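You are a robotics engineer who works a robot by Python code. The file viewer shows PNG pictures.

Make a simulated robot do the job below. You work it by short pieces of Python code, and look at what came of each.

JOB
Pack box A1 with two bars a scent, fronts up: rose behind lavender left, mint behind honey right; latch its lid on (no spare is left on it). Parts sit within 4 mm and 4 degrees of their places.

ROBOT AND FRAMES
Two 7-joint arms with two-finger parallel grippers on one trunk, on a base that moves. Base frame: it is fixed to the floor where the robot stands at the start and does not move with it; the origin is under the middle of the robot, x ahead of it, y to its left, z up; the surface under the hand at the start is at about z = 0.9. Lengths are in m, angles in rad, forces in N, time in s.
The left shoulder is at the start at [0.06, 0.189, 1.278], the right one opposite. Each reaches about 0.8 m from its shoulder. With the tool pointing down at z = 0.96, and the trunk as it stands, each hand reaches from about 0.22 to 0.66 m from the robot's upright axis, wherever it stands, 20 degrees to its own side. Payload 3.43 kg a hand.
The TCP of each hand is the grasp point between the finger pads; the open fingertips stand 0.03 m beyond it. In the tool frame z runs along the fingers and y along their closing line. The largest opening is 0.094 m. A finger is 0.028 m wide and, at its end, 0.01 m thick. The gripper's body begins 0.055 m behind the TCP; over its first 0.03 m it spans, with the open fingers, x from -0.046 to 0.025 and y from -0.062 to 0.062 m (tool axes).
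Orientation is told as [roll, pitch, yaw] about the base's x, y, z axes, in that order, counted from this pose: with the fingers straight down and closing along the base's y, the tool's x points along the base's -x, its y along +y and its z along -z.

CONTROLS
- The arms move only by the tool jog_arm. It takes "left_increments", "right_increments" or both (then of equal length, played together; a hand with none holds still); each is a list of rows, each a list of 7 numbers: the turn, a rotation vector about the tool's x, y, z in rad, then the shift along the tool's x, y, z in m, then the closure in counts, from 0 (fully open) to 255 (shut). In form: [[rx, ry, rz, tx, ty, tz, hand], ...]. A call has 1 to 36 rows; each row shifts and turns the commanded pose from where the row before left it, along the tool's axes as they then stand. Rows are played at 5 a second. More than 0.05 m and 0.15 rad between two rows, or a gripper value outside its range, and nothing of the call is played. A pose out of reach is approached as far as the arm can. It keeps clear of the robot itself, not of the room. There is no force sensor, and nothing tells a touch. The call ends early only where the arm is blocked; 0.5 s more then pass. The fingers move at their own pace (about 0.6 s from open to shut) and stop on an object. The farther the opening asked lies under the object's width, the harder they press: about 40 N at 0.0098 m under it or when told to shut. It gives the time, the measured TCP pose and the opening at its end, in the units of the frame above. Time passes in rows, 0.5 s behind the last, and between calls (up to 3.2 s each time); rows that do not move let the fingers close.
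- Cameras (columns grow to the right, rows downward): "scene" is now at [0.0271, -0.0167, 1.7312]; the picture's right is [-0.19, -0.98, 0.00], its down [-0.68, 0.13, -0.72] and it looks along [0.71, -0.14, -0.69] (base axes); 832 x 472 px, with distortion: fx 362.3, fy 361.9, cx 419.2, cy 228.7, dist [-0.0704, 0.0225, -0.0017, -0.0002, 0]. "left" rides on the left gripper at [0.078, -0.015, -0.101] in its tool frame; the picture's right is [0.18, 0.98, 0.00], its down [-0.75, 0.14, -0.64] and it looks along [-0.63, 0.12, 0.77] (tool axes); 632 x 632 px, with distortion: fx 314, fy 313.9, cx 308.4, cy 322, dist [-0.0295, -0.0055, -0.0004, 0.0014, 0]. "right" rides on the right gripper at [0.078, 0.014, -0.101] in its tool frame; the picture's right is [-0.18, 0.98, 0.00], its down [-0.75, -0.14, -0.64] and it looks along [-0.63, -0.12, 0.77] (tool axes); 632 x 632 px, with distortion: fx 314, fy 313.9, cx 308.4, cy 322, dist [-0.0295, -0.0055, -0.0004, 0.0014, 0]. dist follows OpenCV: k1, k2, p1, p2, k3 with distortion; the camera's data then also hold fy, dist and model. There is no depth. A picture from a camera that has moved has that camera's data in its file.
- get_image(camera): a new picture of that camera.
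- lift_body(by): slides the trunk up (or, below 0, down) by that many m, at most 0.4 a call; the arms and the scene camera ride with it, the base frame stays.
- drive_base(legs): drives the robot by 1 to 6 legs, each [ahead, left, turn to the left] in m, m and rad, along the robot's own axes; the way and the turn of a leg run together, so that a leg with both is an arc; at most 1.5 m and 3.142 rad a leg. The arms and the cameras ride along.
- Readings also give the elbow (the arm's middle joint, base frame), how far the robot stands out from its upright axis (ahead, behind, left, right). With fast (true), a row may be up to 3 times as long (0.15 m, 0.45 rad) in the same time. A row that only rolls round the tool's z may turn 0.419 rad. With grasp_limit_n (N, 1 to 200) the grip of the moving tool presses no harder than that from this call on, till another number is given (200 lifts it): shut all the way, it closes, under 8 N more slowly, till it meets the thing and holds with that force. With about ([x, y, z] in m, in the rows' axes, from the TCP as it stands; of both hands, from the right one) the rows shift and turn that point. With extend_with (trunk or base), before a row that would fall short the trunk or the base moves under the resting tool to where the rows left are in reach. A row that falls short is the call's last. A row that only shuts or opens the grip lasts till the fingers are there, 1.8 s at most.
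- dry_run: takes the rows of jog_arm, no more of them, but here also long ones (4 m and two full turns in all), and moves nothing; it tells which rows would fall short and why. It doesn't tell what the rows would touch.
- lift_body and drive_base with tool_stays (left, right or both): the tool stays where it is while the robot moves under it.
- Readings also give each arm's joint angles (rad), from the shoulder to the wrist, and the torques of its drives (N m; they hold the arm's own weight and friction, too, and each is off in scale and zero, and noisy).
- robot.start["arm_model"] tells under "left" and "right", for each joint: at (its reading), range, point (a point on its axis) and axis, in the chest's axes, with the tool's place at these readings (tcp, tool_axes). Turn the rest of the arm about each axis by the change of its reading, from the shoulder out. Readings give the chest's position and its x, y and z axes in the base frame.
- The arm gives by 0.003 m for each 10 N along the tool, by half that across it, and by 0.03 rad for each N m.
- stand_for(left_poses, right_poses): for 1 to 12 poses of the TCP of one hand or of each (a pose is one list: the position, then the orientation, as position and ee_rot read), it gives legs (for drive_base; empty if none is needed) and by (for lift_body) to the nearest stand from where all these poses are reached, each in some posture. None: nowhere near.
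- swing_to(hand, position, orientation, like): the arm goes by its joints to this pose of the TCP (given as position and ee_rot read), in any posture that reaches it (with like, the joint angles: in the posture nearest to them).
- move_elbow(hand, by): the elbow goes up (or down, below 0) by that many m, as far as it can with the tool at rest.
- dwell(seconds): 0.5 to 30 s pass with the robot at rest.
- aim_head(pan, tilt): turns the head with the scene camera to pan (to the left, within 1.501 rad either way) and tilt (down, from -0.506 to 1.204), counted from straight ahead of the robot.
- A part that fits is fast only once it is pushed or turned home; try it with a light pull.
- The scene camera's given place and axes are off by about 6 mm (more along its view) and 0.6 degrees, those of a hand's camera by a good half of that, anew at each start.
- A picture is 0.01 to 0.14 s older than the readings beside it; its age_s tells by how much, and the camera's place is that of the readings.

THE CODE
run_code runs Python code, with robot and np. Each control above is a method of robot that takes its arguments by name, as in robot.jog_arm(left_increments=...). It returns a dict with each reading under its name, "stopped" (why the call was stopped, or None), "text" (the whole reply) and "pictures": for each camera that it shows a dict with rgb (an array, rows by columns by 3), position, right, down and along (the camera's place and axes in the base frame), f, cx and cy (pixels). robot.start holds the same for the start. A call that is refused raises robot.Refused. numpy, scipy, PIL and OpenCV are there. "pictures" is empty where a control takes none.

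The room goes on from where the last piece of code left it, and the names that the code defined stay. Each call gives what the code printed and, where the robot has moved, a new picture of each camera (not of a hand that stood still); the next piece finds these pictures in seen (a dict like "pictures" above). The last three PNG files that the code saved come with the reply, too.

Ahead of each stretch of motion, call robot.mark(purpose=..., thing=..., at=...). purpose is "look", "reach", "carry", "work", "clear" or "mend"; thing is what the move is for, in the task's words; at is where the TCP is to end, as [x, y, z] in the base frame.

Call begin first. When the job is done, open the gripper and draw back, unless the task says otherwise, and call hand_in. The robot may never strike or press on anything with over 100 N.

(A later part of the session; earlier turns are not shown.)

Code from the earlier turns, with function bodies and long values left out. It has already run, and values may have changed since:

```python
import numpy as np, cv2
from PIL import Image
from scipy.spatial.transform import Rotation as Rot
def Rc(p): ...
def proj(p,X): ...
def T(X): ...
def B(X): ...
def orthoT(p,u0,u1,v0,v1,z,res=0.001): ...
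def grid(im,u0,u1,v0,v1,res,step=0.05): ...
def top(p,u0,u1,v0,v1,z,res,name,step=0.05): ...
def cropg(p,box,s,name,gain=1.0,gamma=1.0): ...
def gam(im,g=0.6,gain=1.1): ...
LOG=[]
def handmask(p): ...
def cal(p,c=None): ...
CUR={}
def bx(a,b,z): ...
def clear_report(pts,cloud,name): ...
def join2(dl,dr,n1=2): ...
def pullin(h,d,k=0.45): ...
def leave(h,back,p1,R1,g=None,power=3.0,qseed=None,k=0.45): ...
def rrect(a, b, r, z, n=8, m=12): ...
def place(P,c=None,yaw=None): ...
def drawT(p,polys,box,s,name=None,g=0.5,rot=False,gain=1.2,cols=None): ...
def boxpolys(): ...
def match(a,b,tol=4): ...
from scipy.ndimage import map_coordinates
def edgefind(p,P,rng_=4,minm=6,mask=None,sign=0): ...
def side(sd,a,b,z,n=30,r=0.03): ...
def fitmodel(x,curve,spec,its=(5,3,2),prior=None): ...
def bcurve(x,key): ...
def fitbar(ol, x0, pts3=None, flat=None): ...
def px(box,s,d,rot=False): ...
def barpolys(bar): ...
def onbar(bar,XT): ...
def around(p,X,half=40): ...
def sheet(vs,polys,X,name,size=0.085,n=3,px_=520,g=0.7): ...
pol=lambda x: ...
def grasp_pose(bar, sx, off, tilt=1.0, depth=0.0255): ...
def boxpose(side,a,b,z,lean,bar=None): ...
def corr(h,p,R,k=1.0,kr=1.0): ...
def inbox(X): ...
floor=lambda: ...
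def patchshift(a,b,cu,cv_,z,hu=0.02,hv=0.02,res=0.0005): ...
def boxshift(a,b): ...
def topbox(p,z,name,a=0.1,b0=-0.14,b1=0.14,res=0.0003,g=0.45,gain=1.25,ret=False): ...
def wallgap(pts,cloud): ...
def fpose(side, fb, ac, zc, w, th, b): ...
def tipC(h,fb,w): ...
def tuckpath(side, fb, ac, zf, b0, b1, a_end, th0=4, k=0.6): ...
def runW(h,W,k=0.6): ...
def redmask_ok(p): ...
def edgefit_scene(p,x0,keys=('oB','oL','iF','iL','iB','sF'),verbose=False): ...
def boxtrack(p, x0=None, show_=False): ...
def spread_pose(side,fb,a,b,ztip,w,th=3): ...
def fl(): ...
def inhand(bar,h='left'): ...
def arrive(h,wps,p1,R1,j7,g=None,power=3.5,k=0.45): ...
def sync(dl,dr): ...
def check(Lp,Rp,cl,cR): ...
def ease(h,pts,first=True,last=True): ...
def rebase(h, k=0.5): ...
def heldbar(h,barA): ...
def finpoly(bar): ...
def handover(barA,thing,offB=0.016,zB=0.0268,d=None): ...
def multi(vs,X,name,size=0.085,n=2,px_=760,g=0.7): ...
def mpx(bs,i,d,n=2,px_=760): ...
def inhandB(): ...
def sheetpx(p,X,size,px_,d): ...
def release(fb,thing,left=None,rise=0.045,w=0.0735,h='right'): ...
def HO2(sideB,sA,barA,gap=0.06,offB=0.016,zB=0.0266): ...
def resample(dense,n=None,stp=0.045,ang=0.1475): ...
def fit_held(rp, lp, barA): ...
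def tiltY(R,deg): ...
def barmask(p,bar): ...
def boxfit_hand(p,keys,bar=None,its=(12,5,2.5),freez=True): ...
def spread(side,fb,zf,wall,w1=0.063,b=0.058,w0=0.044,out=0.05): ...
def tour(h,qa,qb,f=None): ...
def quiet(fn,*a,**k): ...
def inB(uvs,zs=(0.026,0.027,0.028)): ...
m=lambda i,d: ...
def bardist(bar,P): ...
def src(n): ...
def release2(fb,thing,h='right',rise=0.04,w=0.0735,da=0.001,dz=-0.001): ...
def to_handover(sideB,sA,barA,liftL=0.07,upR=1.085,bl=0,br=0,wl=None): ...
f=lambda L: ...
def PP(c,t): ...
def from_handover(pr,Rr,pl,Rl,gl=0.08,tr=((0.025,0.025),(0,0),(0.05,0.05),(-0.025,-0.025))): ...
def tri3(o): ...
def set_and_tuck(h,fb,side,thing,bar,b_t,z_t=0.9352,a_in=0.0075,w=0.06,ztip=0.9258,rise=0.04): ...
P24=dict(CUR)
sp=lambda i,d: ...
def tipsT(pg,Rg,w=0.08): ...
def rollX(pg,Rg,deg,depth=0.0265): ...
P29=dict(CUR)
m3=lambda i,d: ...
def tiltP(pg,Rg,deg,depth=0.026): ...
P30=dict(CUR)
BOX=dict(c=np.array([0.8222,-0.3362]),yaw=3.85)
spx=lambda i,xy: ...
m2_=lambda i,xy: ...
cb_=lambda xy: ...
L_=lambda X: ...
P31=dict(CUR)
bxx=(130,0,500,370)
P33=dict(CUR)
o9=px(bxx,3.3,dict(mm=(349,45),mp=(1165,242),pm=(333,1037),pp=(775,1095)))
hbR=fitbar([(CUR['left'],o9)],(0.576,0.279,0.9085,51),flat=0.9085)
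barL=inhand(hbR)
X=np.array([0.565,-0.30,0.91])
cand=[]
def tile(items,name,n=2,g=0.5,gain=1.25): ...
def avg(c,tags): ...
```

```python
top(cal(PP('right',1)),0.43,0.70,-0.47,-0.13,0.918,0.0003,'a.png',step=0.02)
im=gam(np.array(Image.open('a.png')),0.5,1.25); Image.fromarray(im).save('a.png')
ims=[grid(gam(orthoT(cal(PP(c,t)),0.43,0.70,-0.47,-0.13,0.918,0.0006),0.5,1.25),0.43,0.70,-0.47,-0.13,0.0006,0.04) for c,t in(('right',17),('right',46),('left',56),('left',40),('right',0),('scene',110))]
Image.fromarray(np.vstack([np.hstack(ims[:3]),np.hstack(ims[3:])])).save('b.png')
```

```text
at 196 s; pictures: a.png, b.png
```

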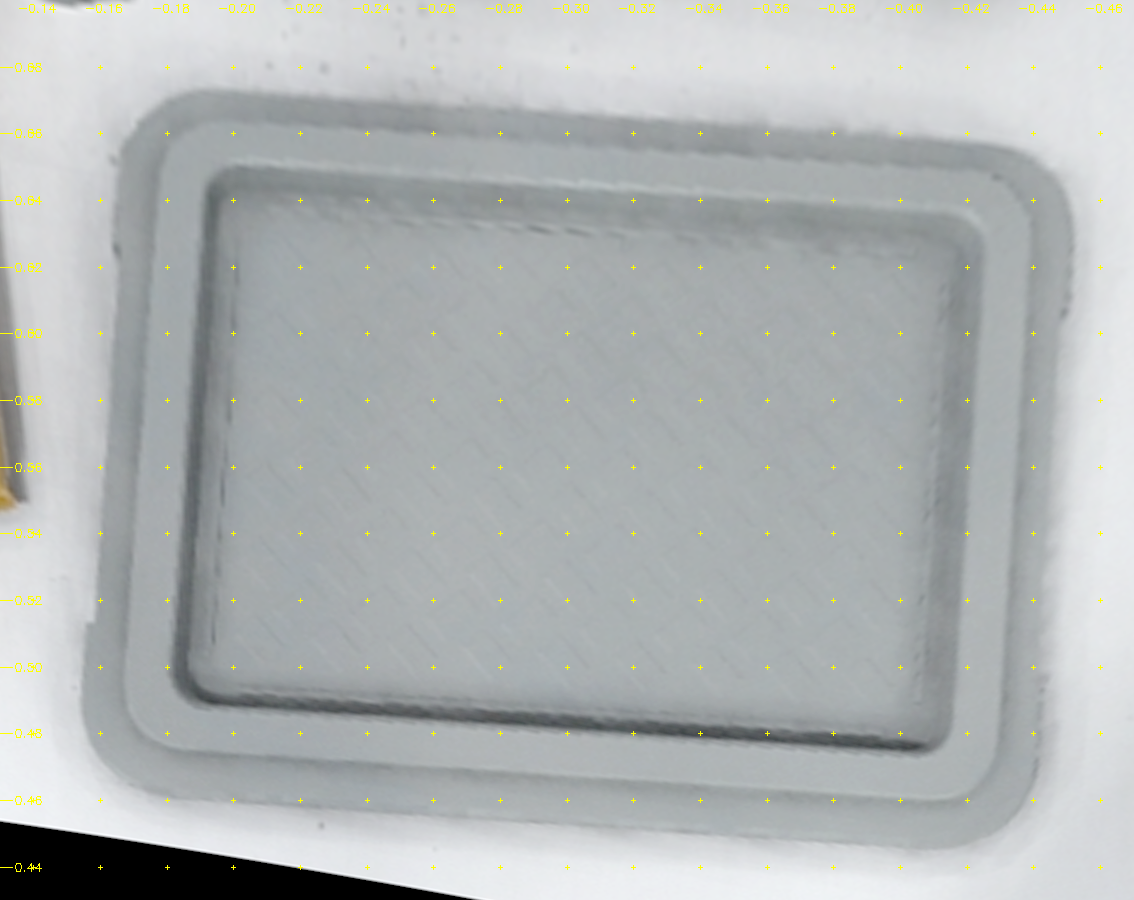

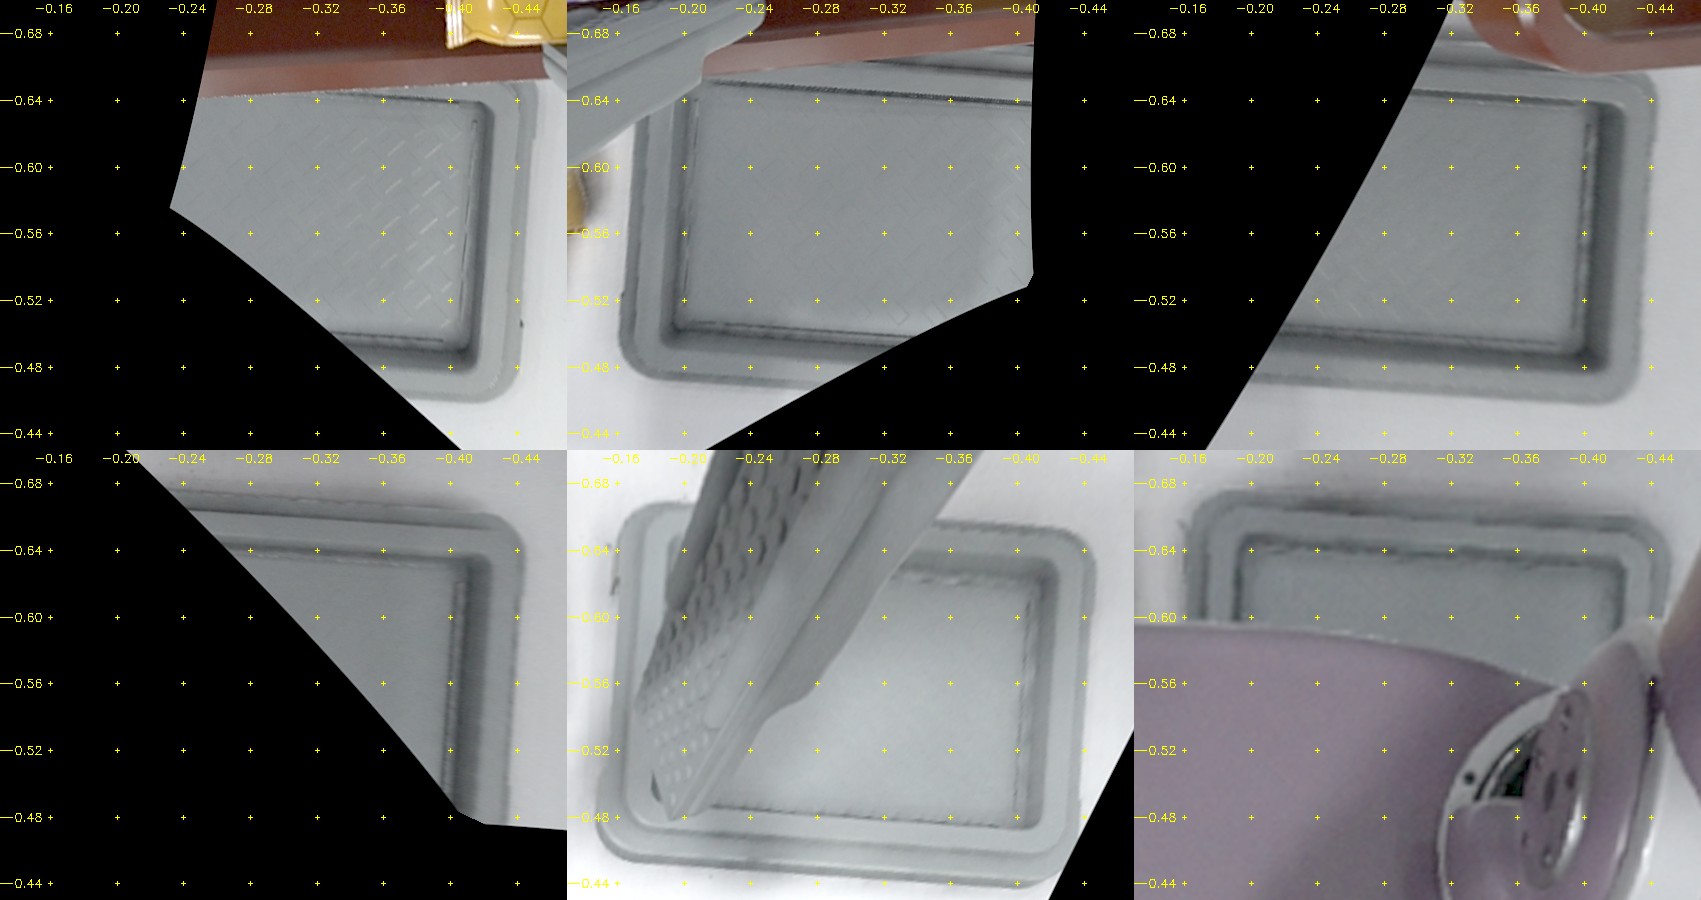

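```python
LID=dict(c=np.array([0.562,-0.303]),yaw=-3.4)
def lidpt(P,L=None): L=L or LID; return place(np.atleast_2d(P),L['c'],L['yaw'])
def inlid(X,L=None):
    L=L or LID; t=np.radians(L['yaw']); d=np.atleast_2d(X)[:,:2]-L['c']; return np.c_[d@[np.cos(t),np.sin(t)],d@[-np.sin(t),np.cos(t)],np.atleast_2d(X)[:,2]]
def prof(p,ax,sg,s,rng2,z=0.918):
    q=cal(p); g=gam(p['rgb'],0.5,1.0).astype('f4').mean(2); ts=np.linspace(*rng2,40); out=[]
    for t in ts:
        P=np.c_[sg*s,np.full_like(s,t),np.full_like(s,z)] if ax==0 else np.c_[np.full_like(s,t),sg*s,np.full_like(s,z)]
        uv=proj(q,B(lidpt(P))); out.append(map_coordinates(g,[uv[:,1],uv[:,0]],order=1,cval=np.nan))
    c=inlid(T(q['position']))[0]; return np.nanmean(out,0),np.array([sg*c[ax],c[2]])
def xsec(views,ax,sg,s0,s1,z0=0.895,z1=0.93,res=0.00006):
    ims=[]
    for p,r2 in views:
        s=np.arange(s0-0.04,s1+0.04,0.0002); I,c=prof(p,ax,sg,s,r2)
        xs,zs=np.meshgrid(np.arange(s0,s1,res),np.arange(z1,z0,-res)); sp=c[0]+(xs-c[0])*(0.918-c[1])/(zs-c[1])
        I=np.nan_to_num(I); m=(s>s0)&(s<s1); lo,hi=np.percentile(I[m],1),np.percentile(I[m],80)+12
        im=np.clip((np.interp(sp,s,I)-lo)/(hi-lo)*220+20,0,255).astype('u1'); im=np.dstack([im]*3).copy()
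        for x in np.arange(np.ceil(s0/0.005)*0.005,s1,0.005):
            for z in np.arange(z0+0.005,z1,0.005): cv2.drawMarker(im,(int((x-s0)/res),int((z1-z)/res)),(255,255,0),cv2.MARKER_CROSS,5,1)
        cv2.putText(im,p['cam'][0]+p['tag'],(5,20),0,0.6,(255,0,0),2); ims.append(im)
    return ims
def edges(p,ax,sg,s0,s1,r2,th=0.7):
    s=np.arange(s0,s1,0.0001); I,c=prof(p,ax,sg,s,r2); from scipy.ndimage import gaussian_filter1d as gf; from scipy.signal import find_peaks
    d=gf(np.nan_to_num(I),3,order=1)*10; k,_=find_peaks(abs(d),height=th,prominence=th*0.6)
    print(p['cam'][0]+p['tag'],'slope ds/dz %.3f'%((c[0]-np.mean(s))/(c[1]-0.918)),[(round(s[i]*1e3,1),round(d[i],1)) for i in k].__repr__().replace('np.float64','').replace('np.float32',''))
print('right end')
for c,t,r2 in(('right',1,(-.04,.04)),('right',0,(-.04,.04)),('right',17,(-.04,.04)),('right',79,(-.04,.03)),('left',56,(-.04,.04)),('left',11,(-.04,.04)),('left',40,(-.04,.04))): edges(PP(c,t),1,-1,0.095,0.16,r2,1.5)
print('left end')
for c,t,r2 in(('right',1,(-.04,.04)),('right',46,(-.04,.03)),('right',111,(-.04,.02)),('left',0,(-.04,.04)),('left',1,(-.04,.04))): edges(PP(c,t),1,1,0.095,0.16,r2,1.5)
print('front')
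for c,t,r2 in(('right',1,(-.08,.08)),('right',0,(-.08,.05)),('right',17,(-.1,-.07)),('right',46,(.05,.1)),('right',111,(.0,.1)),('left',56,(-.09,.05))): edges(PP(c,t),0,-1,0.06,0.125,r2,1.5)
print('back')
for c,t,r2 in(('right',1,(-.08,.08)),('right',46,(-.09,-.06)),('left',56,(-.02,0)),('left',40,(-.09,0.03)),('scene',110,(-.08,.08))): edges(PP(c,t),0,1,0.06,0.125,r2,1.5)
```

```text
right end
r1 slope ds/dz -0.350 [((104.0), (-2.1)), ((107.9), (-5.0)), ((117.7), (9.3)), ((131.4), (-8.4)), ((134.2), (3.0)), ((142.1), (6.3))]
r0 slope ds/dz -0.980 [((99.0), (-6.0)), ((101.2), (3.1)), ((106.7), (-4.0)), ((117.3), (7.7)), ((131.4), (-4.2)), ((138.4), (11.6))]
r17 slope ds/dz -0.489 [((102.3), (-2.7)), ((105.1), (-9.1)), ((106.6), (8.5)), ((108.3), (-7.8)), ((112.5), (-8.3)), ((118.8), (17.1)), ((133.0), (-5.3)), ((137.9), (1.6)), ((142.4), (11.5))]
r79 slope ds/dz -0.513 [((103.4), (-16.4)), ((104.9), (13.6)), ((107.5), (-7.9)), ((110.9), (-11.5)), ((113.6), (4.2)), ((117.4), (16.3)), ((131.1), (-4.3)), ((135.8), (2.0)), ((141.0), (12.0)), ((144.9), (2.2))]
l56 slope ds/dz -1.679 [((95.8), (4.0)), ((100.3), (-8.7)), ((104.9), (2.5)), ((116.7), (6.4)), ((134.5), (7.4))]
l11 slope ds/dz -1.688 [((98.6), (-8.5)), ((115.1), (6.7)), ((132.7), (6.8))]
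l40 slope ds/dz -1.478 [((95.4), (-5.0)), ((97.4), (4.0)), ((101.8), (-7.1)), ((117.0), (7.0)), ((131.4), (-2.4)), ((135.7), (9.4))]
left end
r1 slope ds/dz -0.280 [((104.7), (-6.5)), ((106.4), (2.9)), ((112.4), (-11.2)), ((116.9), (16.7)), ((131.0), (-8.9)), ((134.0), (2.8)), ((141.3), (11.4)), ((150.4), (2.1))]
r46 slope ds/dz -0.664 [((95.7), (-2.6)), ((99.2), (-4.8)), ((100.6), (3.2)), ((103.7), (-6.0)), ((106.9), (4.3)), ((113.9), (8.0)), ((128.3), (-8.5)), ((131.5), (2.9)), ((136.5), (24.8)), ((147.9), (-1.8)), ((154.0), (-2.5)), ((159.2), (-2.7))]
r111 slope ds/dz -0.651 [((98.7), (-4.6)), ((100.5), (2.6)), ((103.0), (-6.2)), ((107.3), (4.1)), ((113.8), (8.0)), ((128.0), (-11.0)), ((131.6), (3.7)), ((136.6), (21.8)), ((158.5), (-2.9))]
code141:11: RuntimeWarning: Mean of empty slice
  c=inlid(T(q['position']))[0]; return np.nanmean(out,0),np.array([sg*c[ax],c[2]])
l0 slope ds/dz 1.432 []
l1 slope ds/dz 1.921 [((95.6), (-1.7)), ((96.6), (5.3)), ((97.8), (3.5)), ((99.1), (2.9)), ((99.9), (-2.8)), ((100.7), (4.2)), ((102.0), (2.5)), ((102.7), (-3.9)), ((104.7), (3.0)), ((105.4), (-3.1)), ((107.5), (2.7)), ((108.3), (-2.8)), ((110.2), (3.9)), ((111.5), (2.5)), ((112.8), (6.2)), ((116.5), (15.7)), ((118.0), (1.6)), ((119.2), (-220.0))]
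front
r1 slope ds/dz 0.152 [((73.1), (-5.4)), ((76.6), (-21.0)), ((80.7), (30.6)), ((94.5), (-10.9)), ((98.2), (3.4)), ((109.7), (10.9))]
r0 slope ds/dz 0.618 [((80.6), (-7.7)), ((83.0), (13.8)), ((96.2), (-8.3)), ((100.5), (4.0)), ((110.0), (5.1)), ((113.0), (-12.7)), ((118.5), (21.0))]
r17 slope ds/dz -1.206 [((61.3), (5.9)), ((65.6), (-8.5)), ((68.2), (4.4)), ((73.1), (3.5)), ((78.4), (9.4)), ((91.4), (-4.4)), ((96.8), (14.3)), ((115.5), (-234.2))]
r46 slope ds/dz -1.117 [((60.4), (-4.2)), ((61.6), (4.7)), ((64.1), (-7.3)), ((68.4), (6.0)), ((72.2), (2.9)), ((78.2), (6.1)), ((91.2), (-8.0)), ((97.0), (14.7)), ((101.2), (3.7))]
r111 slope ds/dz -1.204 [((61.5), (-8.1)), ((66.3), (6.7)), ((76.2), (6.6)), ((89.3), (-7.5)), ((94.6), (14.7)), ((99.4), (3.3))]
l56 slope ds/dz -1.035 [((61.0), (-7.0)), ((63.5), (2.7)), ((66.9), (-5.7)), ((79.6), (7.2)), ((91.9), (-1.9)), ((98.2), (10.0))]
back
r1 slope ds/dz -0.608 [((67.2), (-2.4)), ((70.4), (-3.6)), ((74.3), (-1.7)), ((81.6), (9.3)), ((84.0), (-2.3)), ((94.2), (-5.8)), ((104.0), (10.2))]
r46 slope ds/dz 0.464 [((72.1), (-2.3)), ((77.1), (-4.6)), ((78.4), (4.0)), ((80.7), (-30.7)), ((83.8), (39.7)), ((85.3), (-2.3)), ((97.2), (-16.2)), ((99.8), (-9.3)), ((101.8), (12.2)), ((110.3), (-2.0)), ((112.5), (4.5)), ((115.9), (-8.0))]
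l56 slope ds/dz 0.332 [((76.6), (-2.9)), ((78.0), (1.5)), ((80.3), (-13.1)), ((84.2), (23.8)), ((86.1), (-2.7)), ((97.6), (-6.8)), ((100.1), (-6.2)), ((101.9), (4.5)), ((106.5), (3.8)), ((112.1), (3.6)), ((114.9), (-10.5)), ((116.8), (3.0)), ((123.7), (5.9))]
l40 slope ds/dz -0.246 [((71.2), (-3.6)), ((76.1), (-7.6)), ((80.0), (8.1)), ((86.1), (-1.6)), ((97.6), (-15.7)), ((99.9), (6.4)), ((108.3), (-3.3)), ((110.5), (6.2)), ((118.0), (3.4))]
s110 slope ds/dz -0.349 [((73.5), (-4.4)), ((81.8), (4.3)), ((95.9), (-5.7)), ((111.8), (3.1))]
at 196 s; pictures: none, as the robot has not moved
```

```python
def viewsof(X,maxd=0.8):
    out=[]
    for p in LOG:
        if p['cam']=='scene': continue
        q=cal(p); c=(B(X)-q['position'])@Rc(q); uv=proj(q,B(X))[0]
        if c[2]>0.03 and np.hypot(c[0],c[1])/c[2]<1.5 and -40<uv[0]<672 and -40<uv[1]<640 and np.linalg.norm(c)<maxd:
            m=handmask(p); vis=m[int(np.clip(uv[1],0,631)),int(np.clip(uv[0],0,631))]
            if vis: out.append((p['cam'][0]+p['tag'],round(float(np.linalg.norm(c)),2),np.round(uv).tolist(),np.round(T(q['position']),2).tolist()))
    return out
for nm,X in(('left latch',bx(0,0.155,1.015)),('right latch',bx(0,-0.155,1.015)),('spare near',np.array([0.50,0.66,0.915])),('spare far',np.array([0.79,0.66,0.915]))):
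    print(nm)
    for v_ in viewsof(X): print('  ',v_)
```

```text
left latch
   ('r1', 0.52, [410.0, 326.0], [0.41, -0.28, 1.32])
   ('r2', 0.36, [544.0, 173.0], [0.47, -0.27, 1.09])
   ('l46', 0.17, [136.0, 125.0], [0.79, -0.11, 1.16])
   ('r46', 0.27, [279.0, 365.0], [0.78, -0.38, 1.2])
   ('l63', 0.2, [-17.0, 197.0], [0.71, -0.08, 1.14])
   ('r63', 0.27, [364.0, 353.0], [0.83, -0.37, 1.2])
   ('r111', 0.27, [301.0, 362.0], [0.81, -0.37, 1.2])
right latch
   ('r1', 0.56, [227.0, 358.0], [0.41, -0.28, 1.32])
   ('r2', 0.43, [261.0, 246.0], [0.47, -0.27, 1.09])
   ('l11', 0.52, [168.0, 0.0], [0.8, 0.0, 1.18])
   ('l15', 0.52, [169.0, 2.0], [0.8, -0.0, 1.18])
   ('l28', 0.53, [172.0, 40.0], [0.79, 0.01, 1.18])
   ('l32', 0.53, [172.0, 39.0], [0.79, 0.01, 1.18])
   ('r34', 0.26, [293.0, 353.0], [0.86, -0.31, 1.2])
   ('l72', 0.52, [172.0, 8.0], [0.8, 0.0, 1.18])
   ('l76', 0.52, [171.0, 4.0], [0.8, 0.0, 1.18])
   ('r79', 0.26, [365.0, 349.0], [0.83, -0.3, 1.2])
   ('l88', 0.52, [169.0, 12.0], [0.8, 0.0, 1.18])
   ('l92', 0.52, [173.0, 11.0], [0.8, 0.0, 1.18])
   ('r95', 0.27, [298.0, 362.0], [0.86, -0.3, 1.2])
spare near
   ('l1', 0.44, [382.0, 213.0], [0.28, 0.52, 1.27])
spare far
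   ('l1', 0.64, [318.0, 330.0], [0.28, 0.52, 1.27])
   ('l95', 0.76, [560.0, 375.0], [0.73, -0.07, 1.12])
   ('l97', 0.72, [601.0, 420.0], [0.73, -0.05, 1.05])
   ('l99', 0.73, [586.0, 405.0], [0.73, -0.05, 1.04])
   ('l100', 0.72, [586.0, 404.0], [0.73, -0.05, 1.04])
at 196 s; pictures: none, as the robot has not moved
```

```python
tile([(PP('left',46),(20,0,260,260),3.5),(PP('left',63),(0,80,100,340),3.5),(PP('right',2),(480,110,620,230),6),(PP('right',2),(210,190,350,310),6)],'a.png',g=0.6,gain=1.15)
tile([(PP('left',1),(310,160,460,260),8),(P30['left'],(440,320,590,460),6),(P31['left'],(470,360,590,490),7),(P33['left'],(500,400,600,510),8)],'b.png',g=0.6,gain=1.15)
tile([(PP('right',1),(360,280,460,380),8),(PP('right',1),(180,300,280,400),8),(P29['right'],(400,20,470,80),12),(P24['scene'],(425,160,485,240),10)],'c.png',g=0.6,gain=1.15)
```

```text
at 196 s; pictures: a.png, c.png
```

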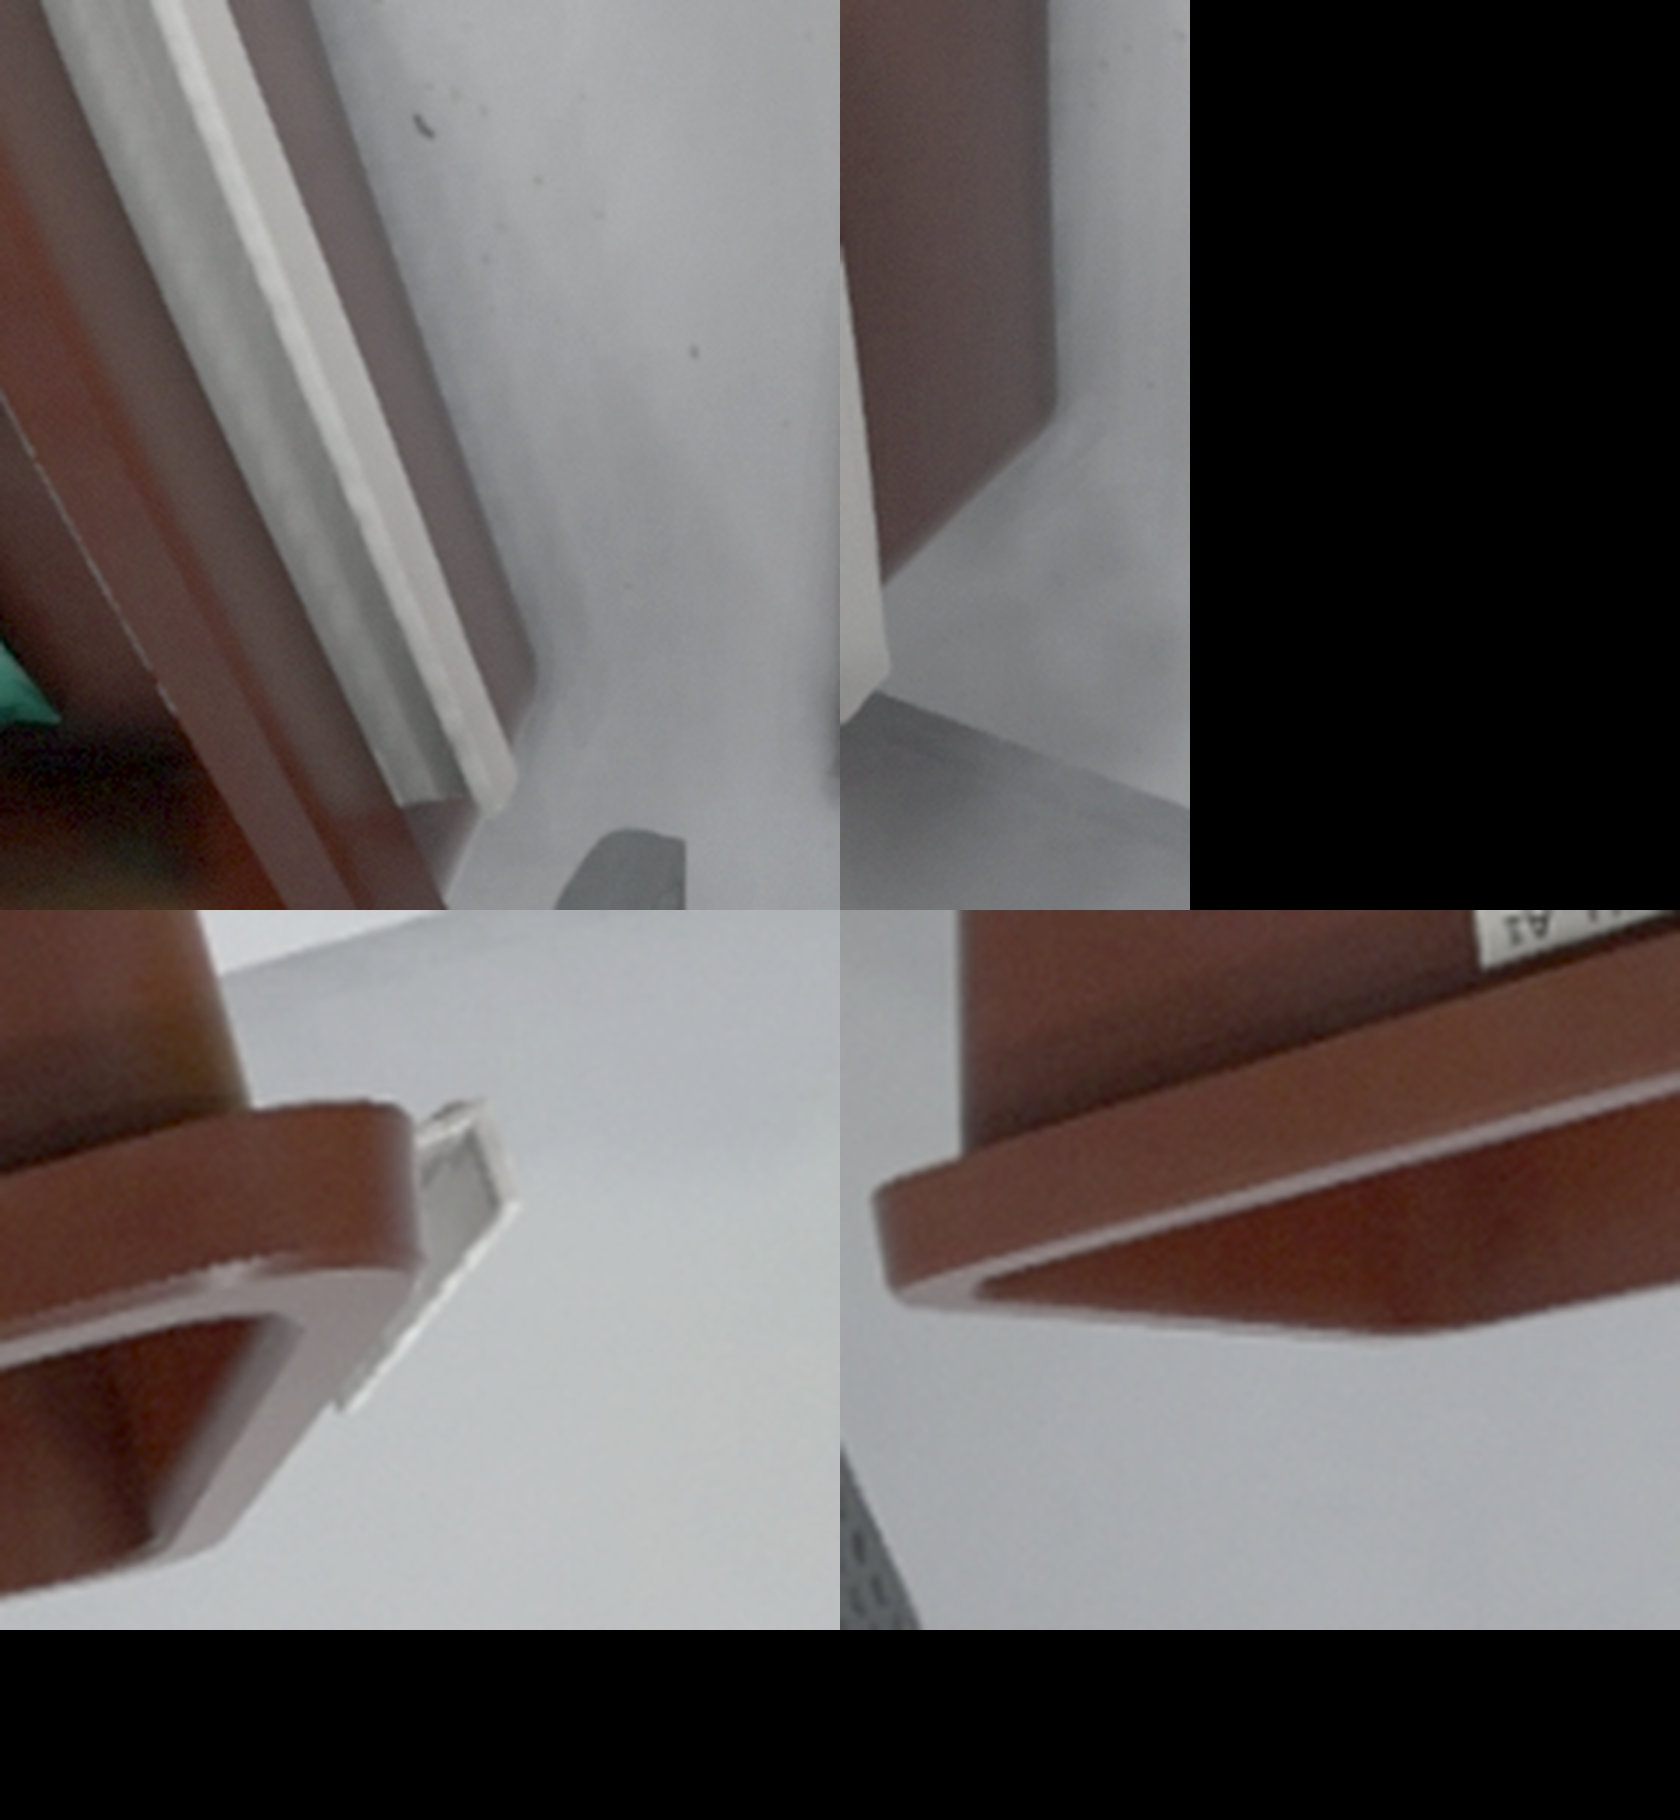

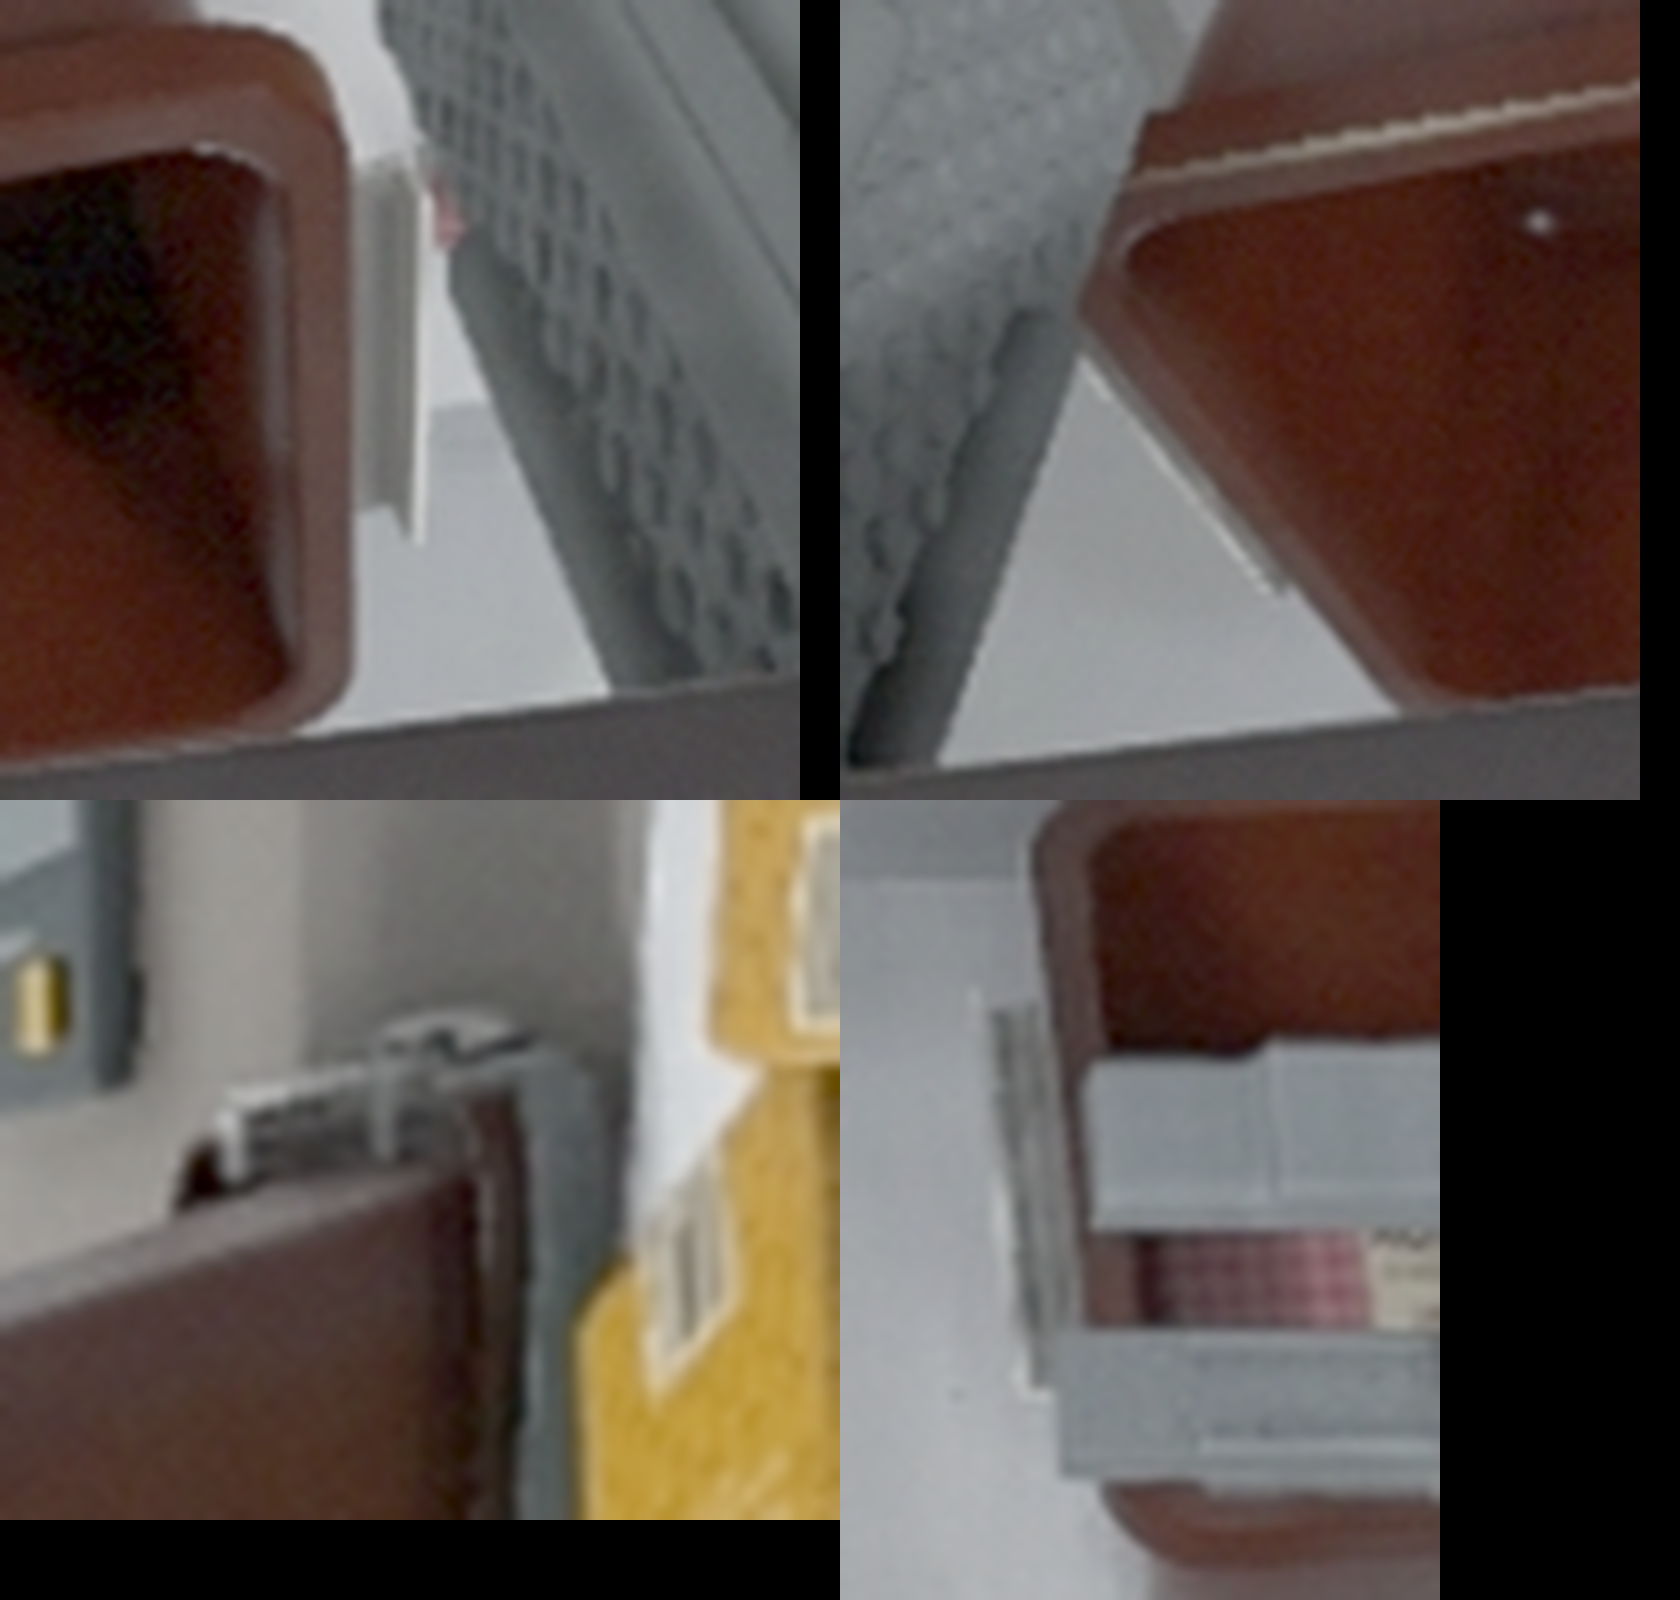

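```python
tile([(PP('left',1),(320,160,440,250),7),(P30['left'],(470,330,570,450),7),(P31['left'],(490,370,590,480),7),(P33['left'],(500,400,600,510),7)],'b2.png',g=0.6,gain=1.15)
tile([(P24['scene'],(70,320,150,360),11),(PP('left',2),(0,0,632,420),1.4)],'b3.png',g=0.6,gain=1.15,n=1)
```

```text
at 196 s; pictures: b2.png, b3.png
```

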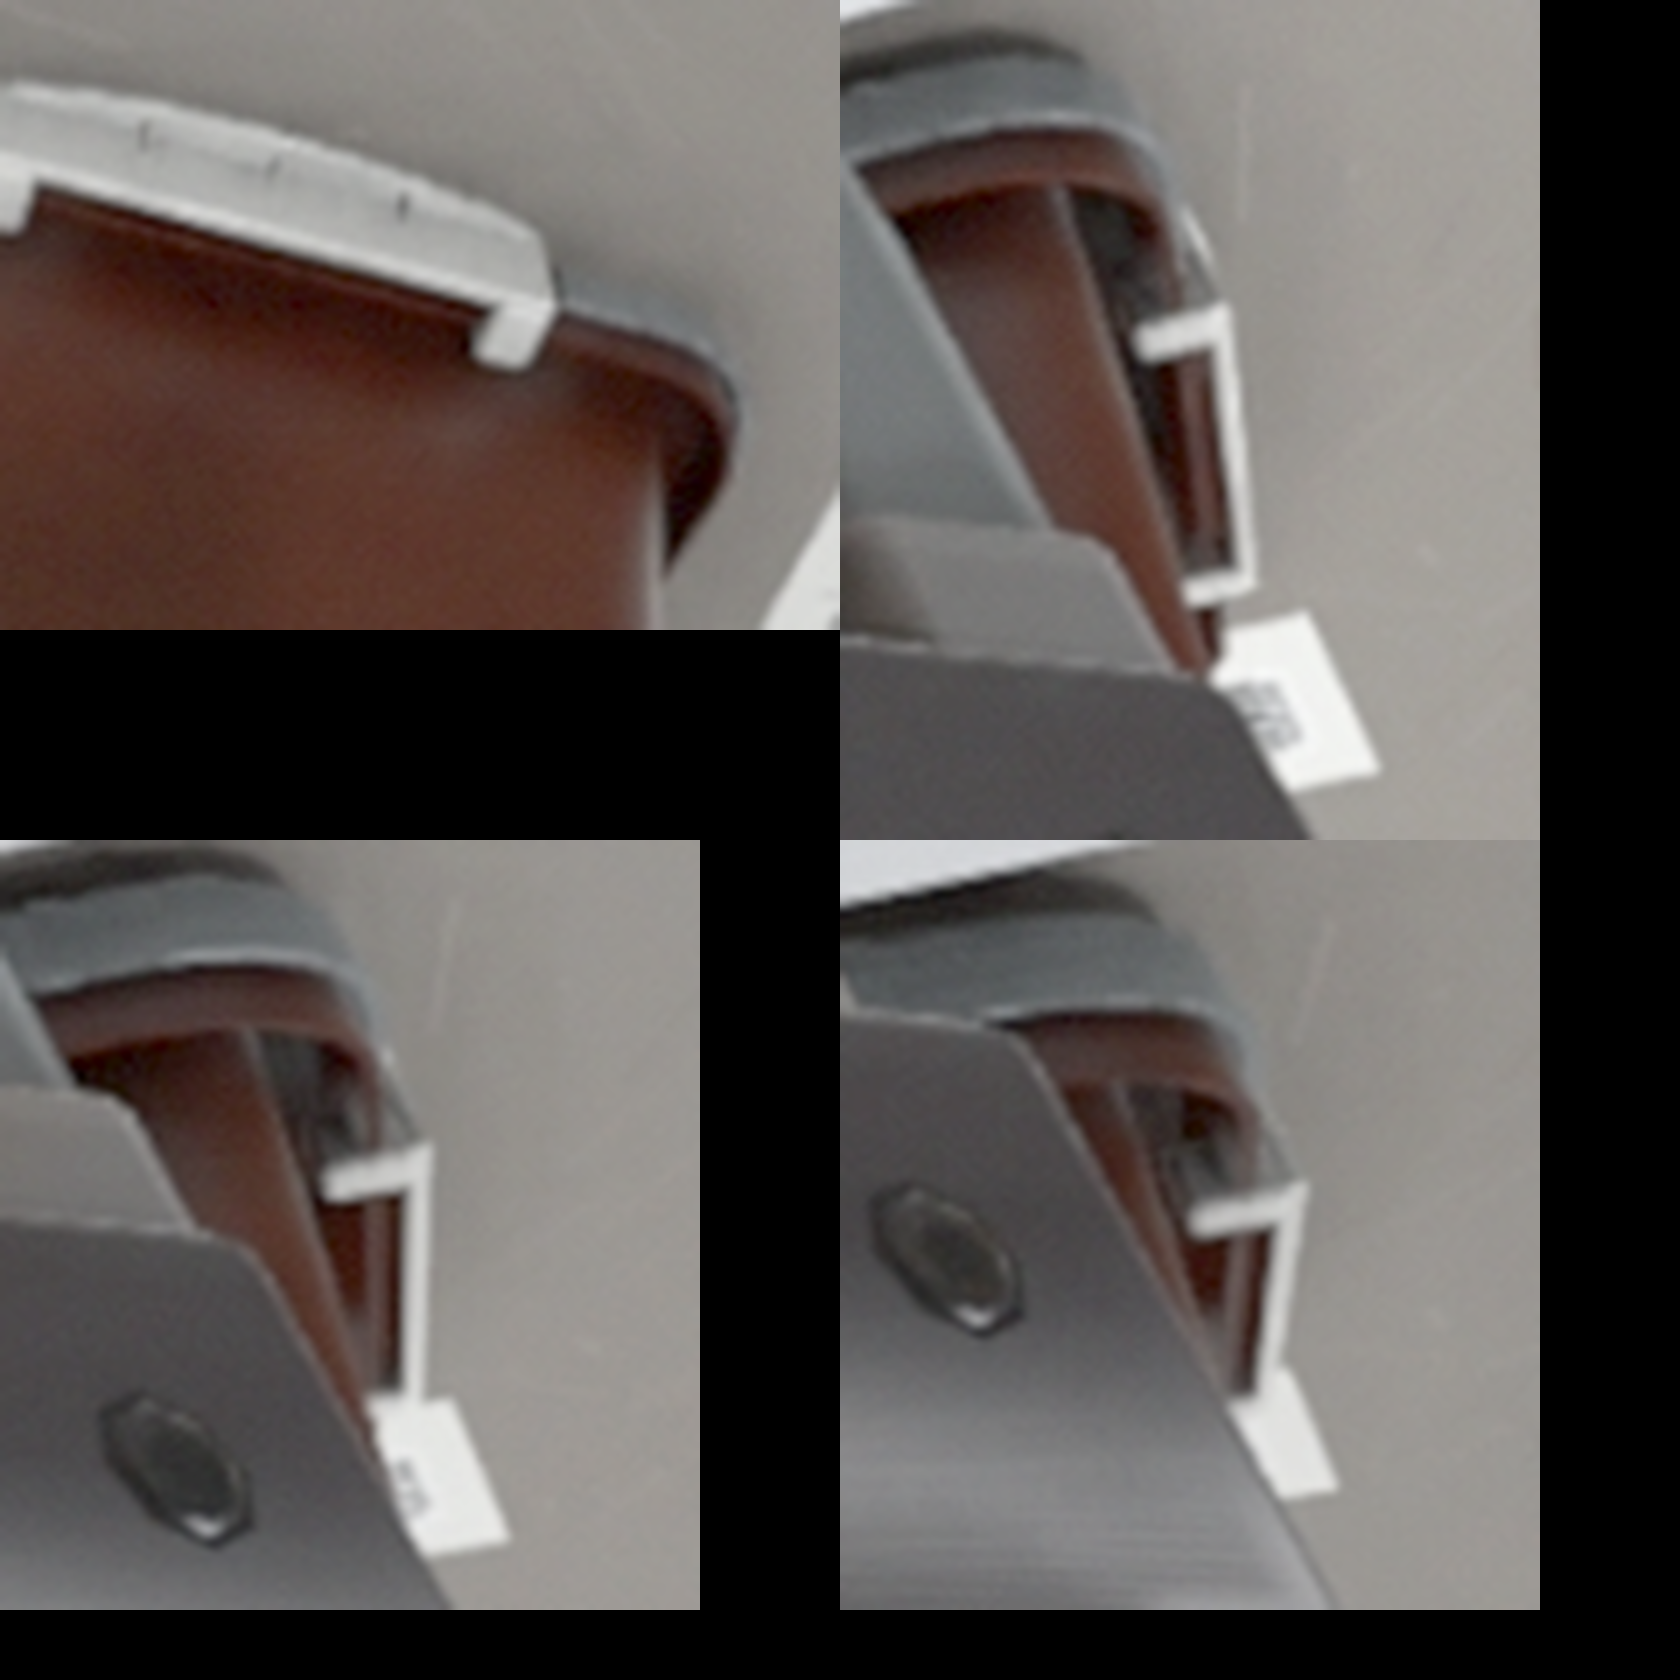

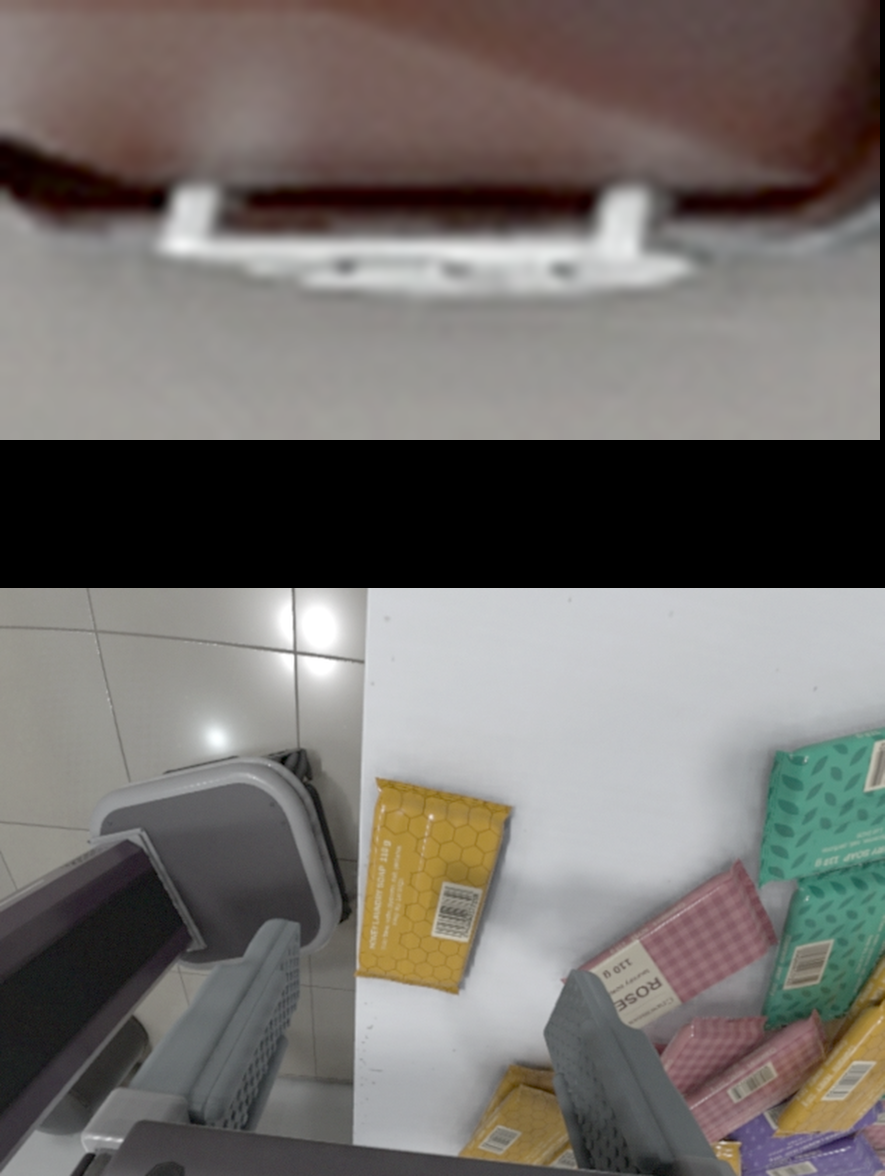

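```python
B0=dict(c=np.array([0.819,-0.338]),yaw=3.15)
def secview(p,L,ax,val,s0,s1,z0,z1,res=0.0001,g=0.6,step=0.005):
    xs,zs=np.meshgrid(np.arange(s0,s1,res if s1>s0 else -res),np.arange(z1,z0,-res)); P=np.c_[np.full(xs.size,val),xs.ravel(),zs.ravel()]
    if ax==1: P=P[:,[1,0,2]]
    uv=proj(cal(p),B(place(P,L['c'],L['yaw']))).astype('f4').reshape(xs.shape+(2,))
    im=cv2.remap(gam(p['rgb'],g,1.15),uv[...,0],uv[...,1],cv2.INTER_CUBIC)
    for x in np.arange(np.ceil(min(s0,s1)/step)*step,max(s0,s1),step):
        cx=int(abs(x-s0)/res)
        if round(x/step)%2==0: cv2.putText(im,'%d'%round(x*1e3),(cx-14,12),0,0.4,(255,255,0),1)
        for z in np.arange(np.ceil(z0/step)*step,z1,step):
            cv2.drawMarker(im,(cx,int((z1-z)/res)),(255,255,0),cv2.MARKER_CROSS,5,1)
    for z in np.arange(np.ceil(z0/step)*step,z1,step): cv2.putText(im,'%d'%round(z*1e3),(0,int((z1-z)/res)+4),0,0.4,(255,255,0),1)
    return im
ims=[secview(PP('right',2),B0,0,a_,0.115,0.185,0.985,1.055) for a_ in(-0.0525,0.0525)]+[secview(PP('right',1),B0,0,a_,0.115,0.185,0.985,1.055) for a_ in(-0.0525,0.0525)]
Image.fromarray(np.vstack([np.hstack(ims[:2]),np.hstack(ims[2:])])).save('a1.png')
keep=BOX; BOX=dict(B0); drawT(PP('right',2),fl()[2:]+[place(rrect(0.1037,0.1423,0.022,1.017))],(440,110,620,240),8,'a2.png',g=0.6); BOX=keep
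```

```text
at 196 s; pictures: a1.png, a2.png
```

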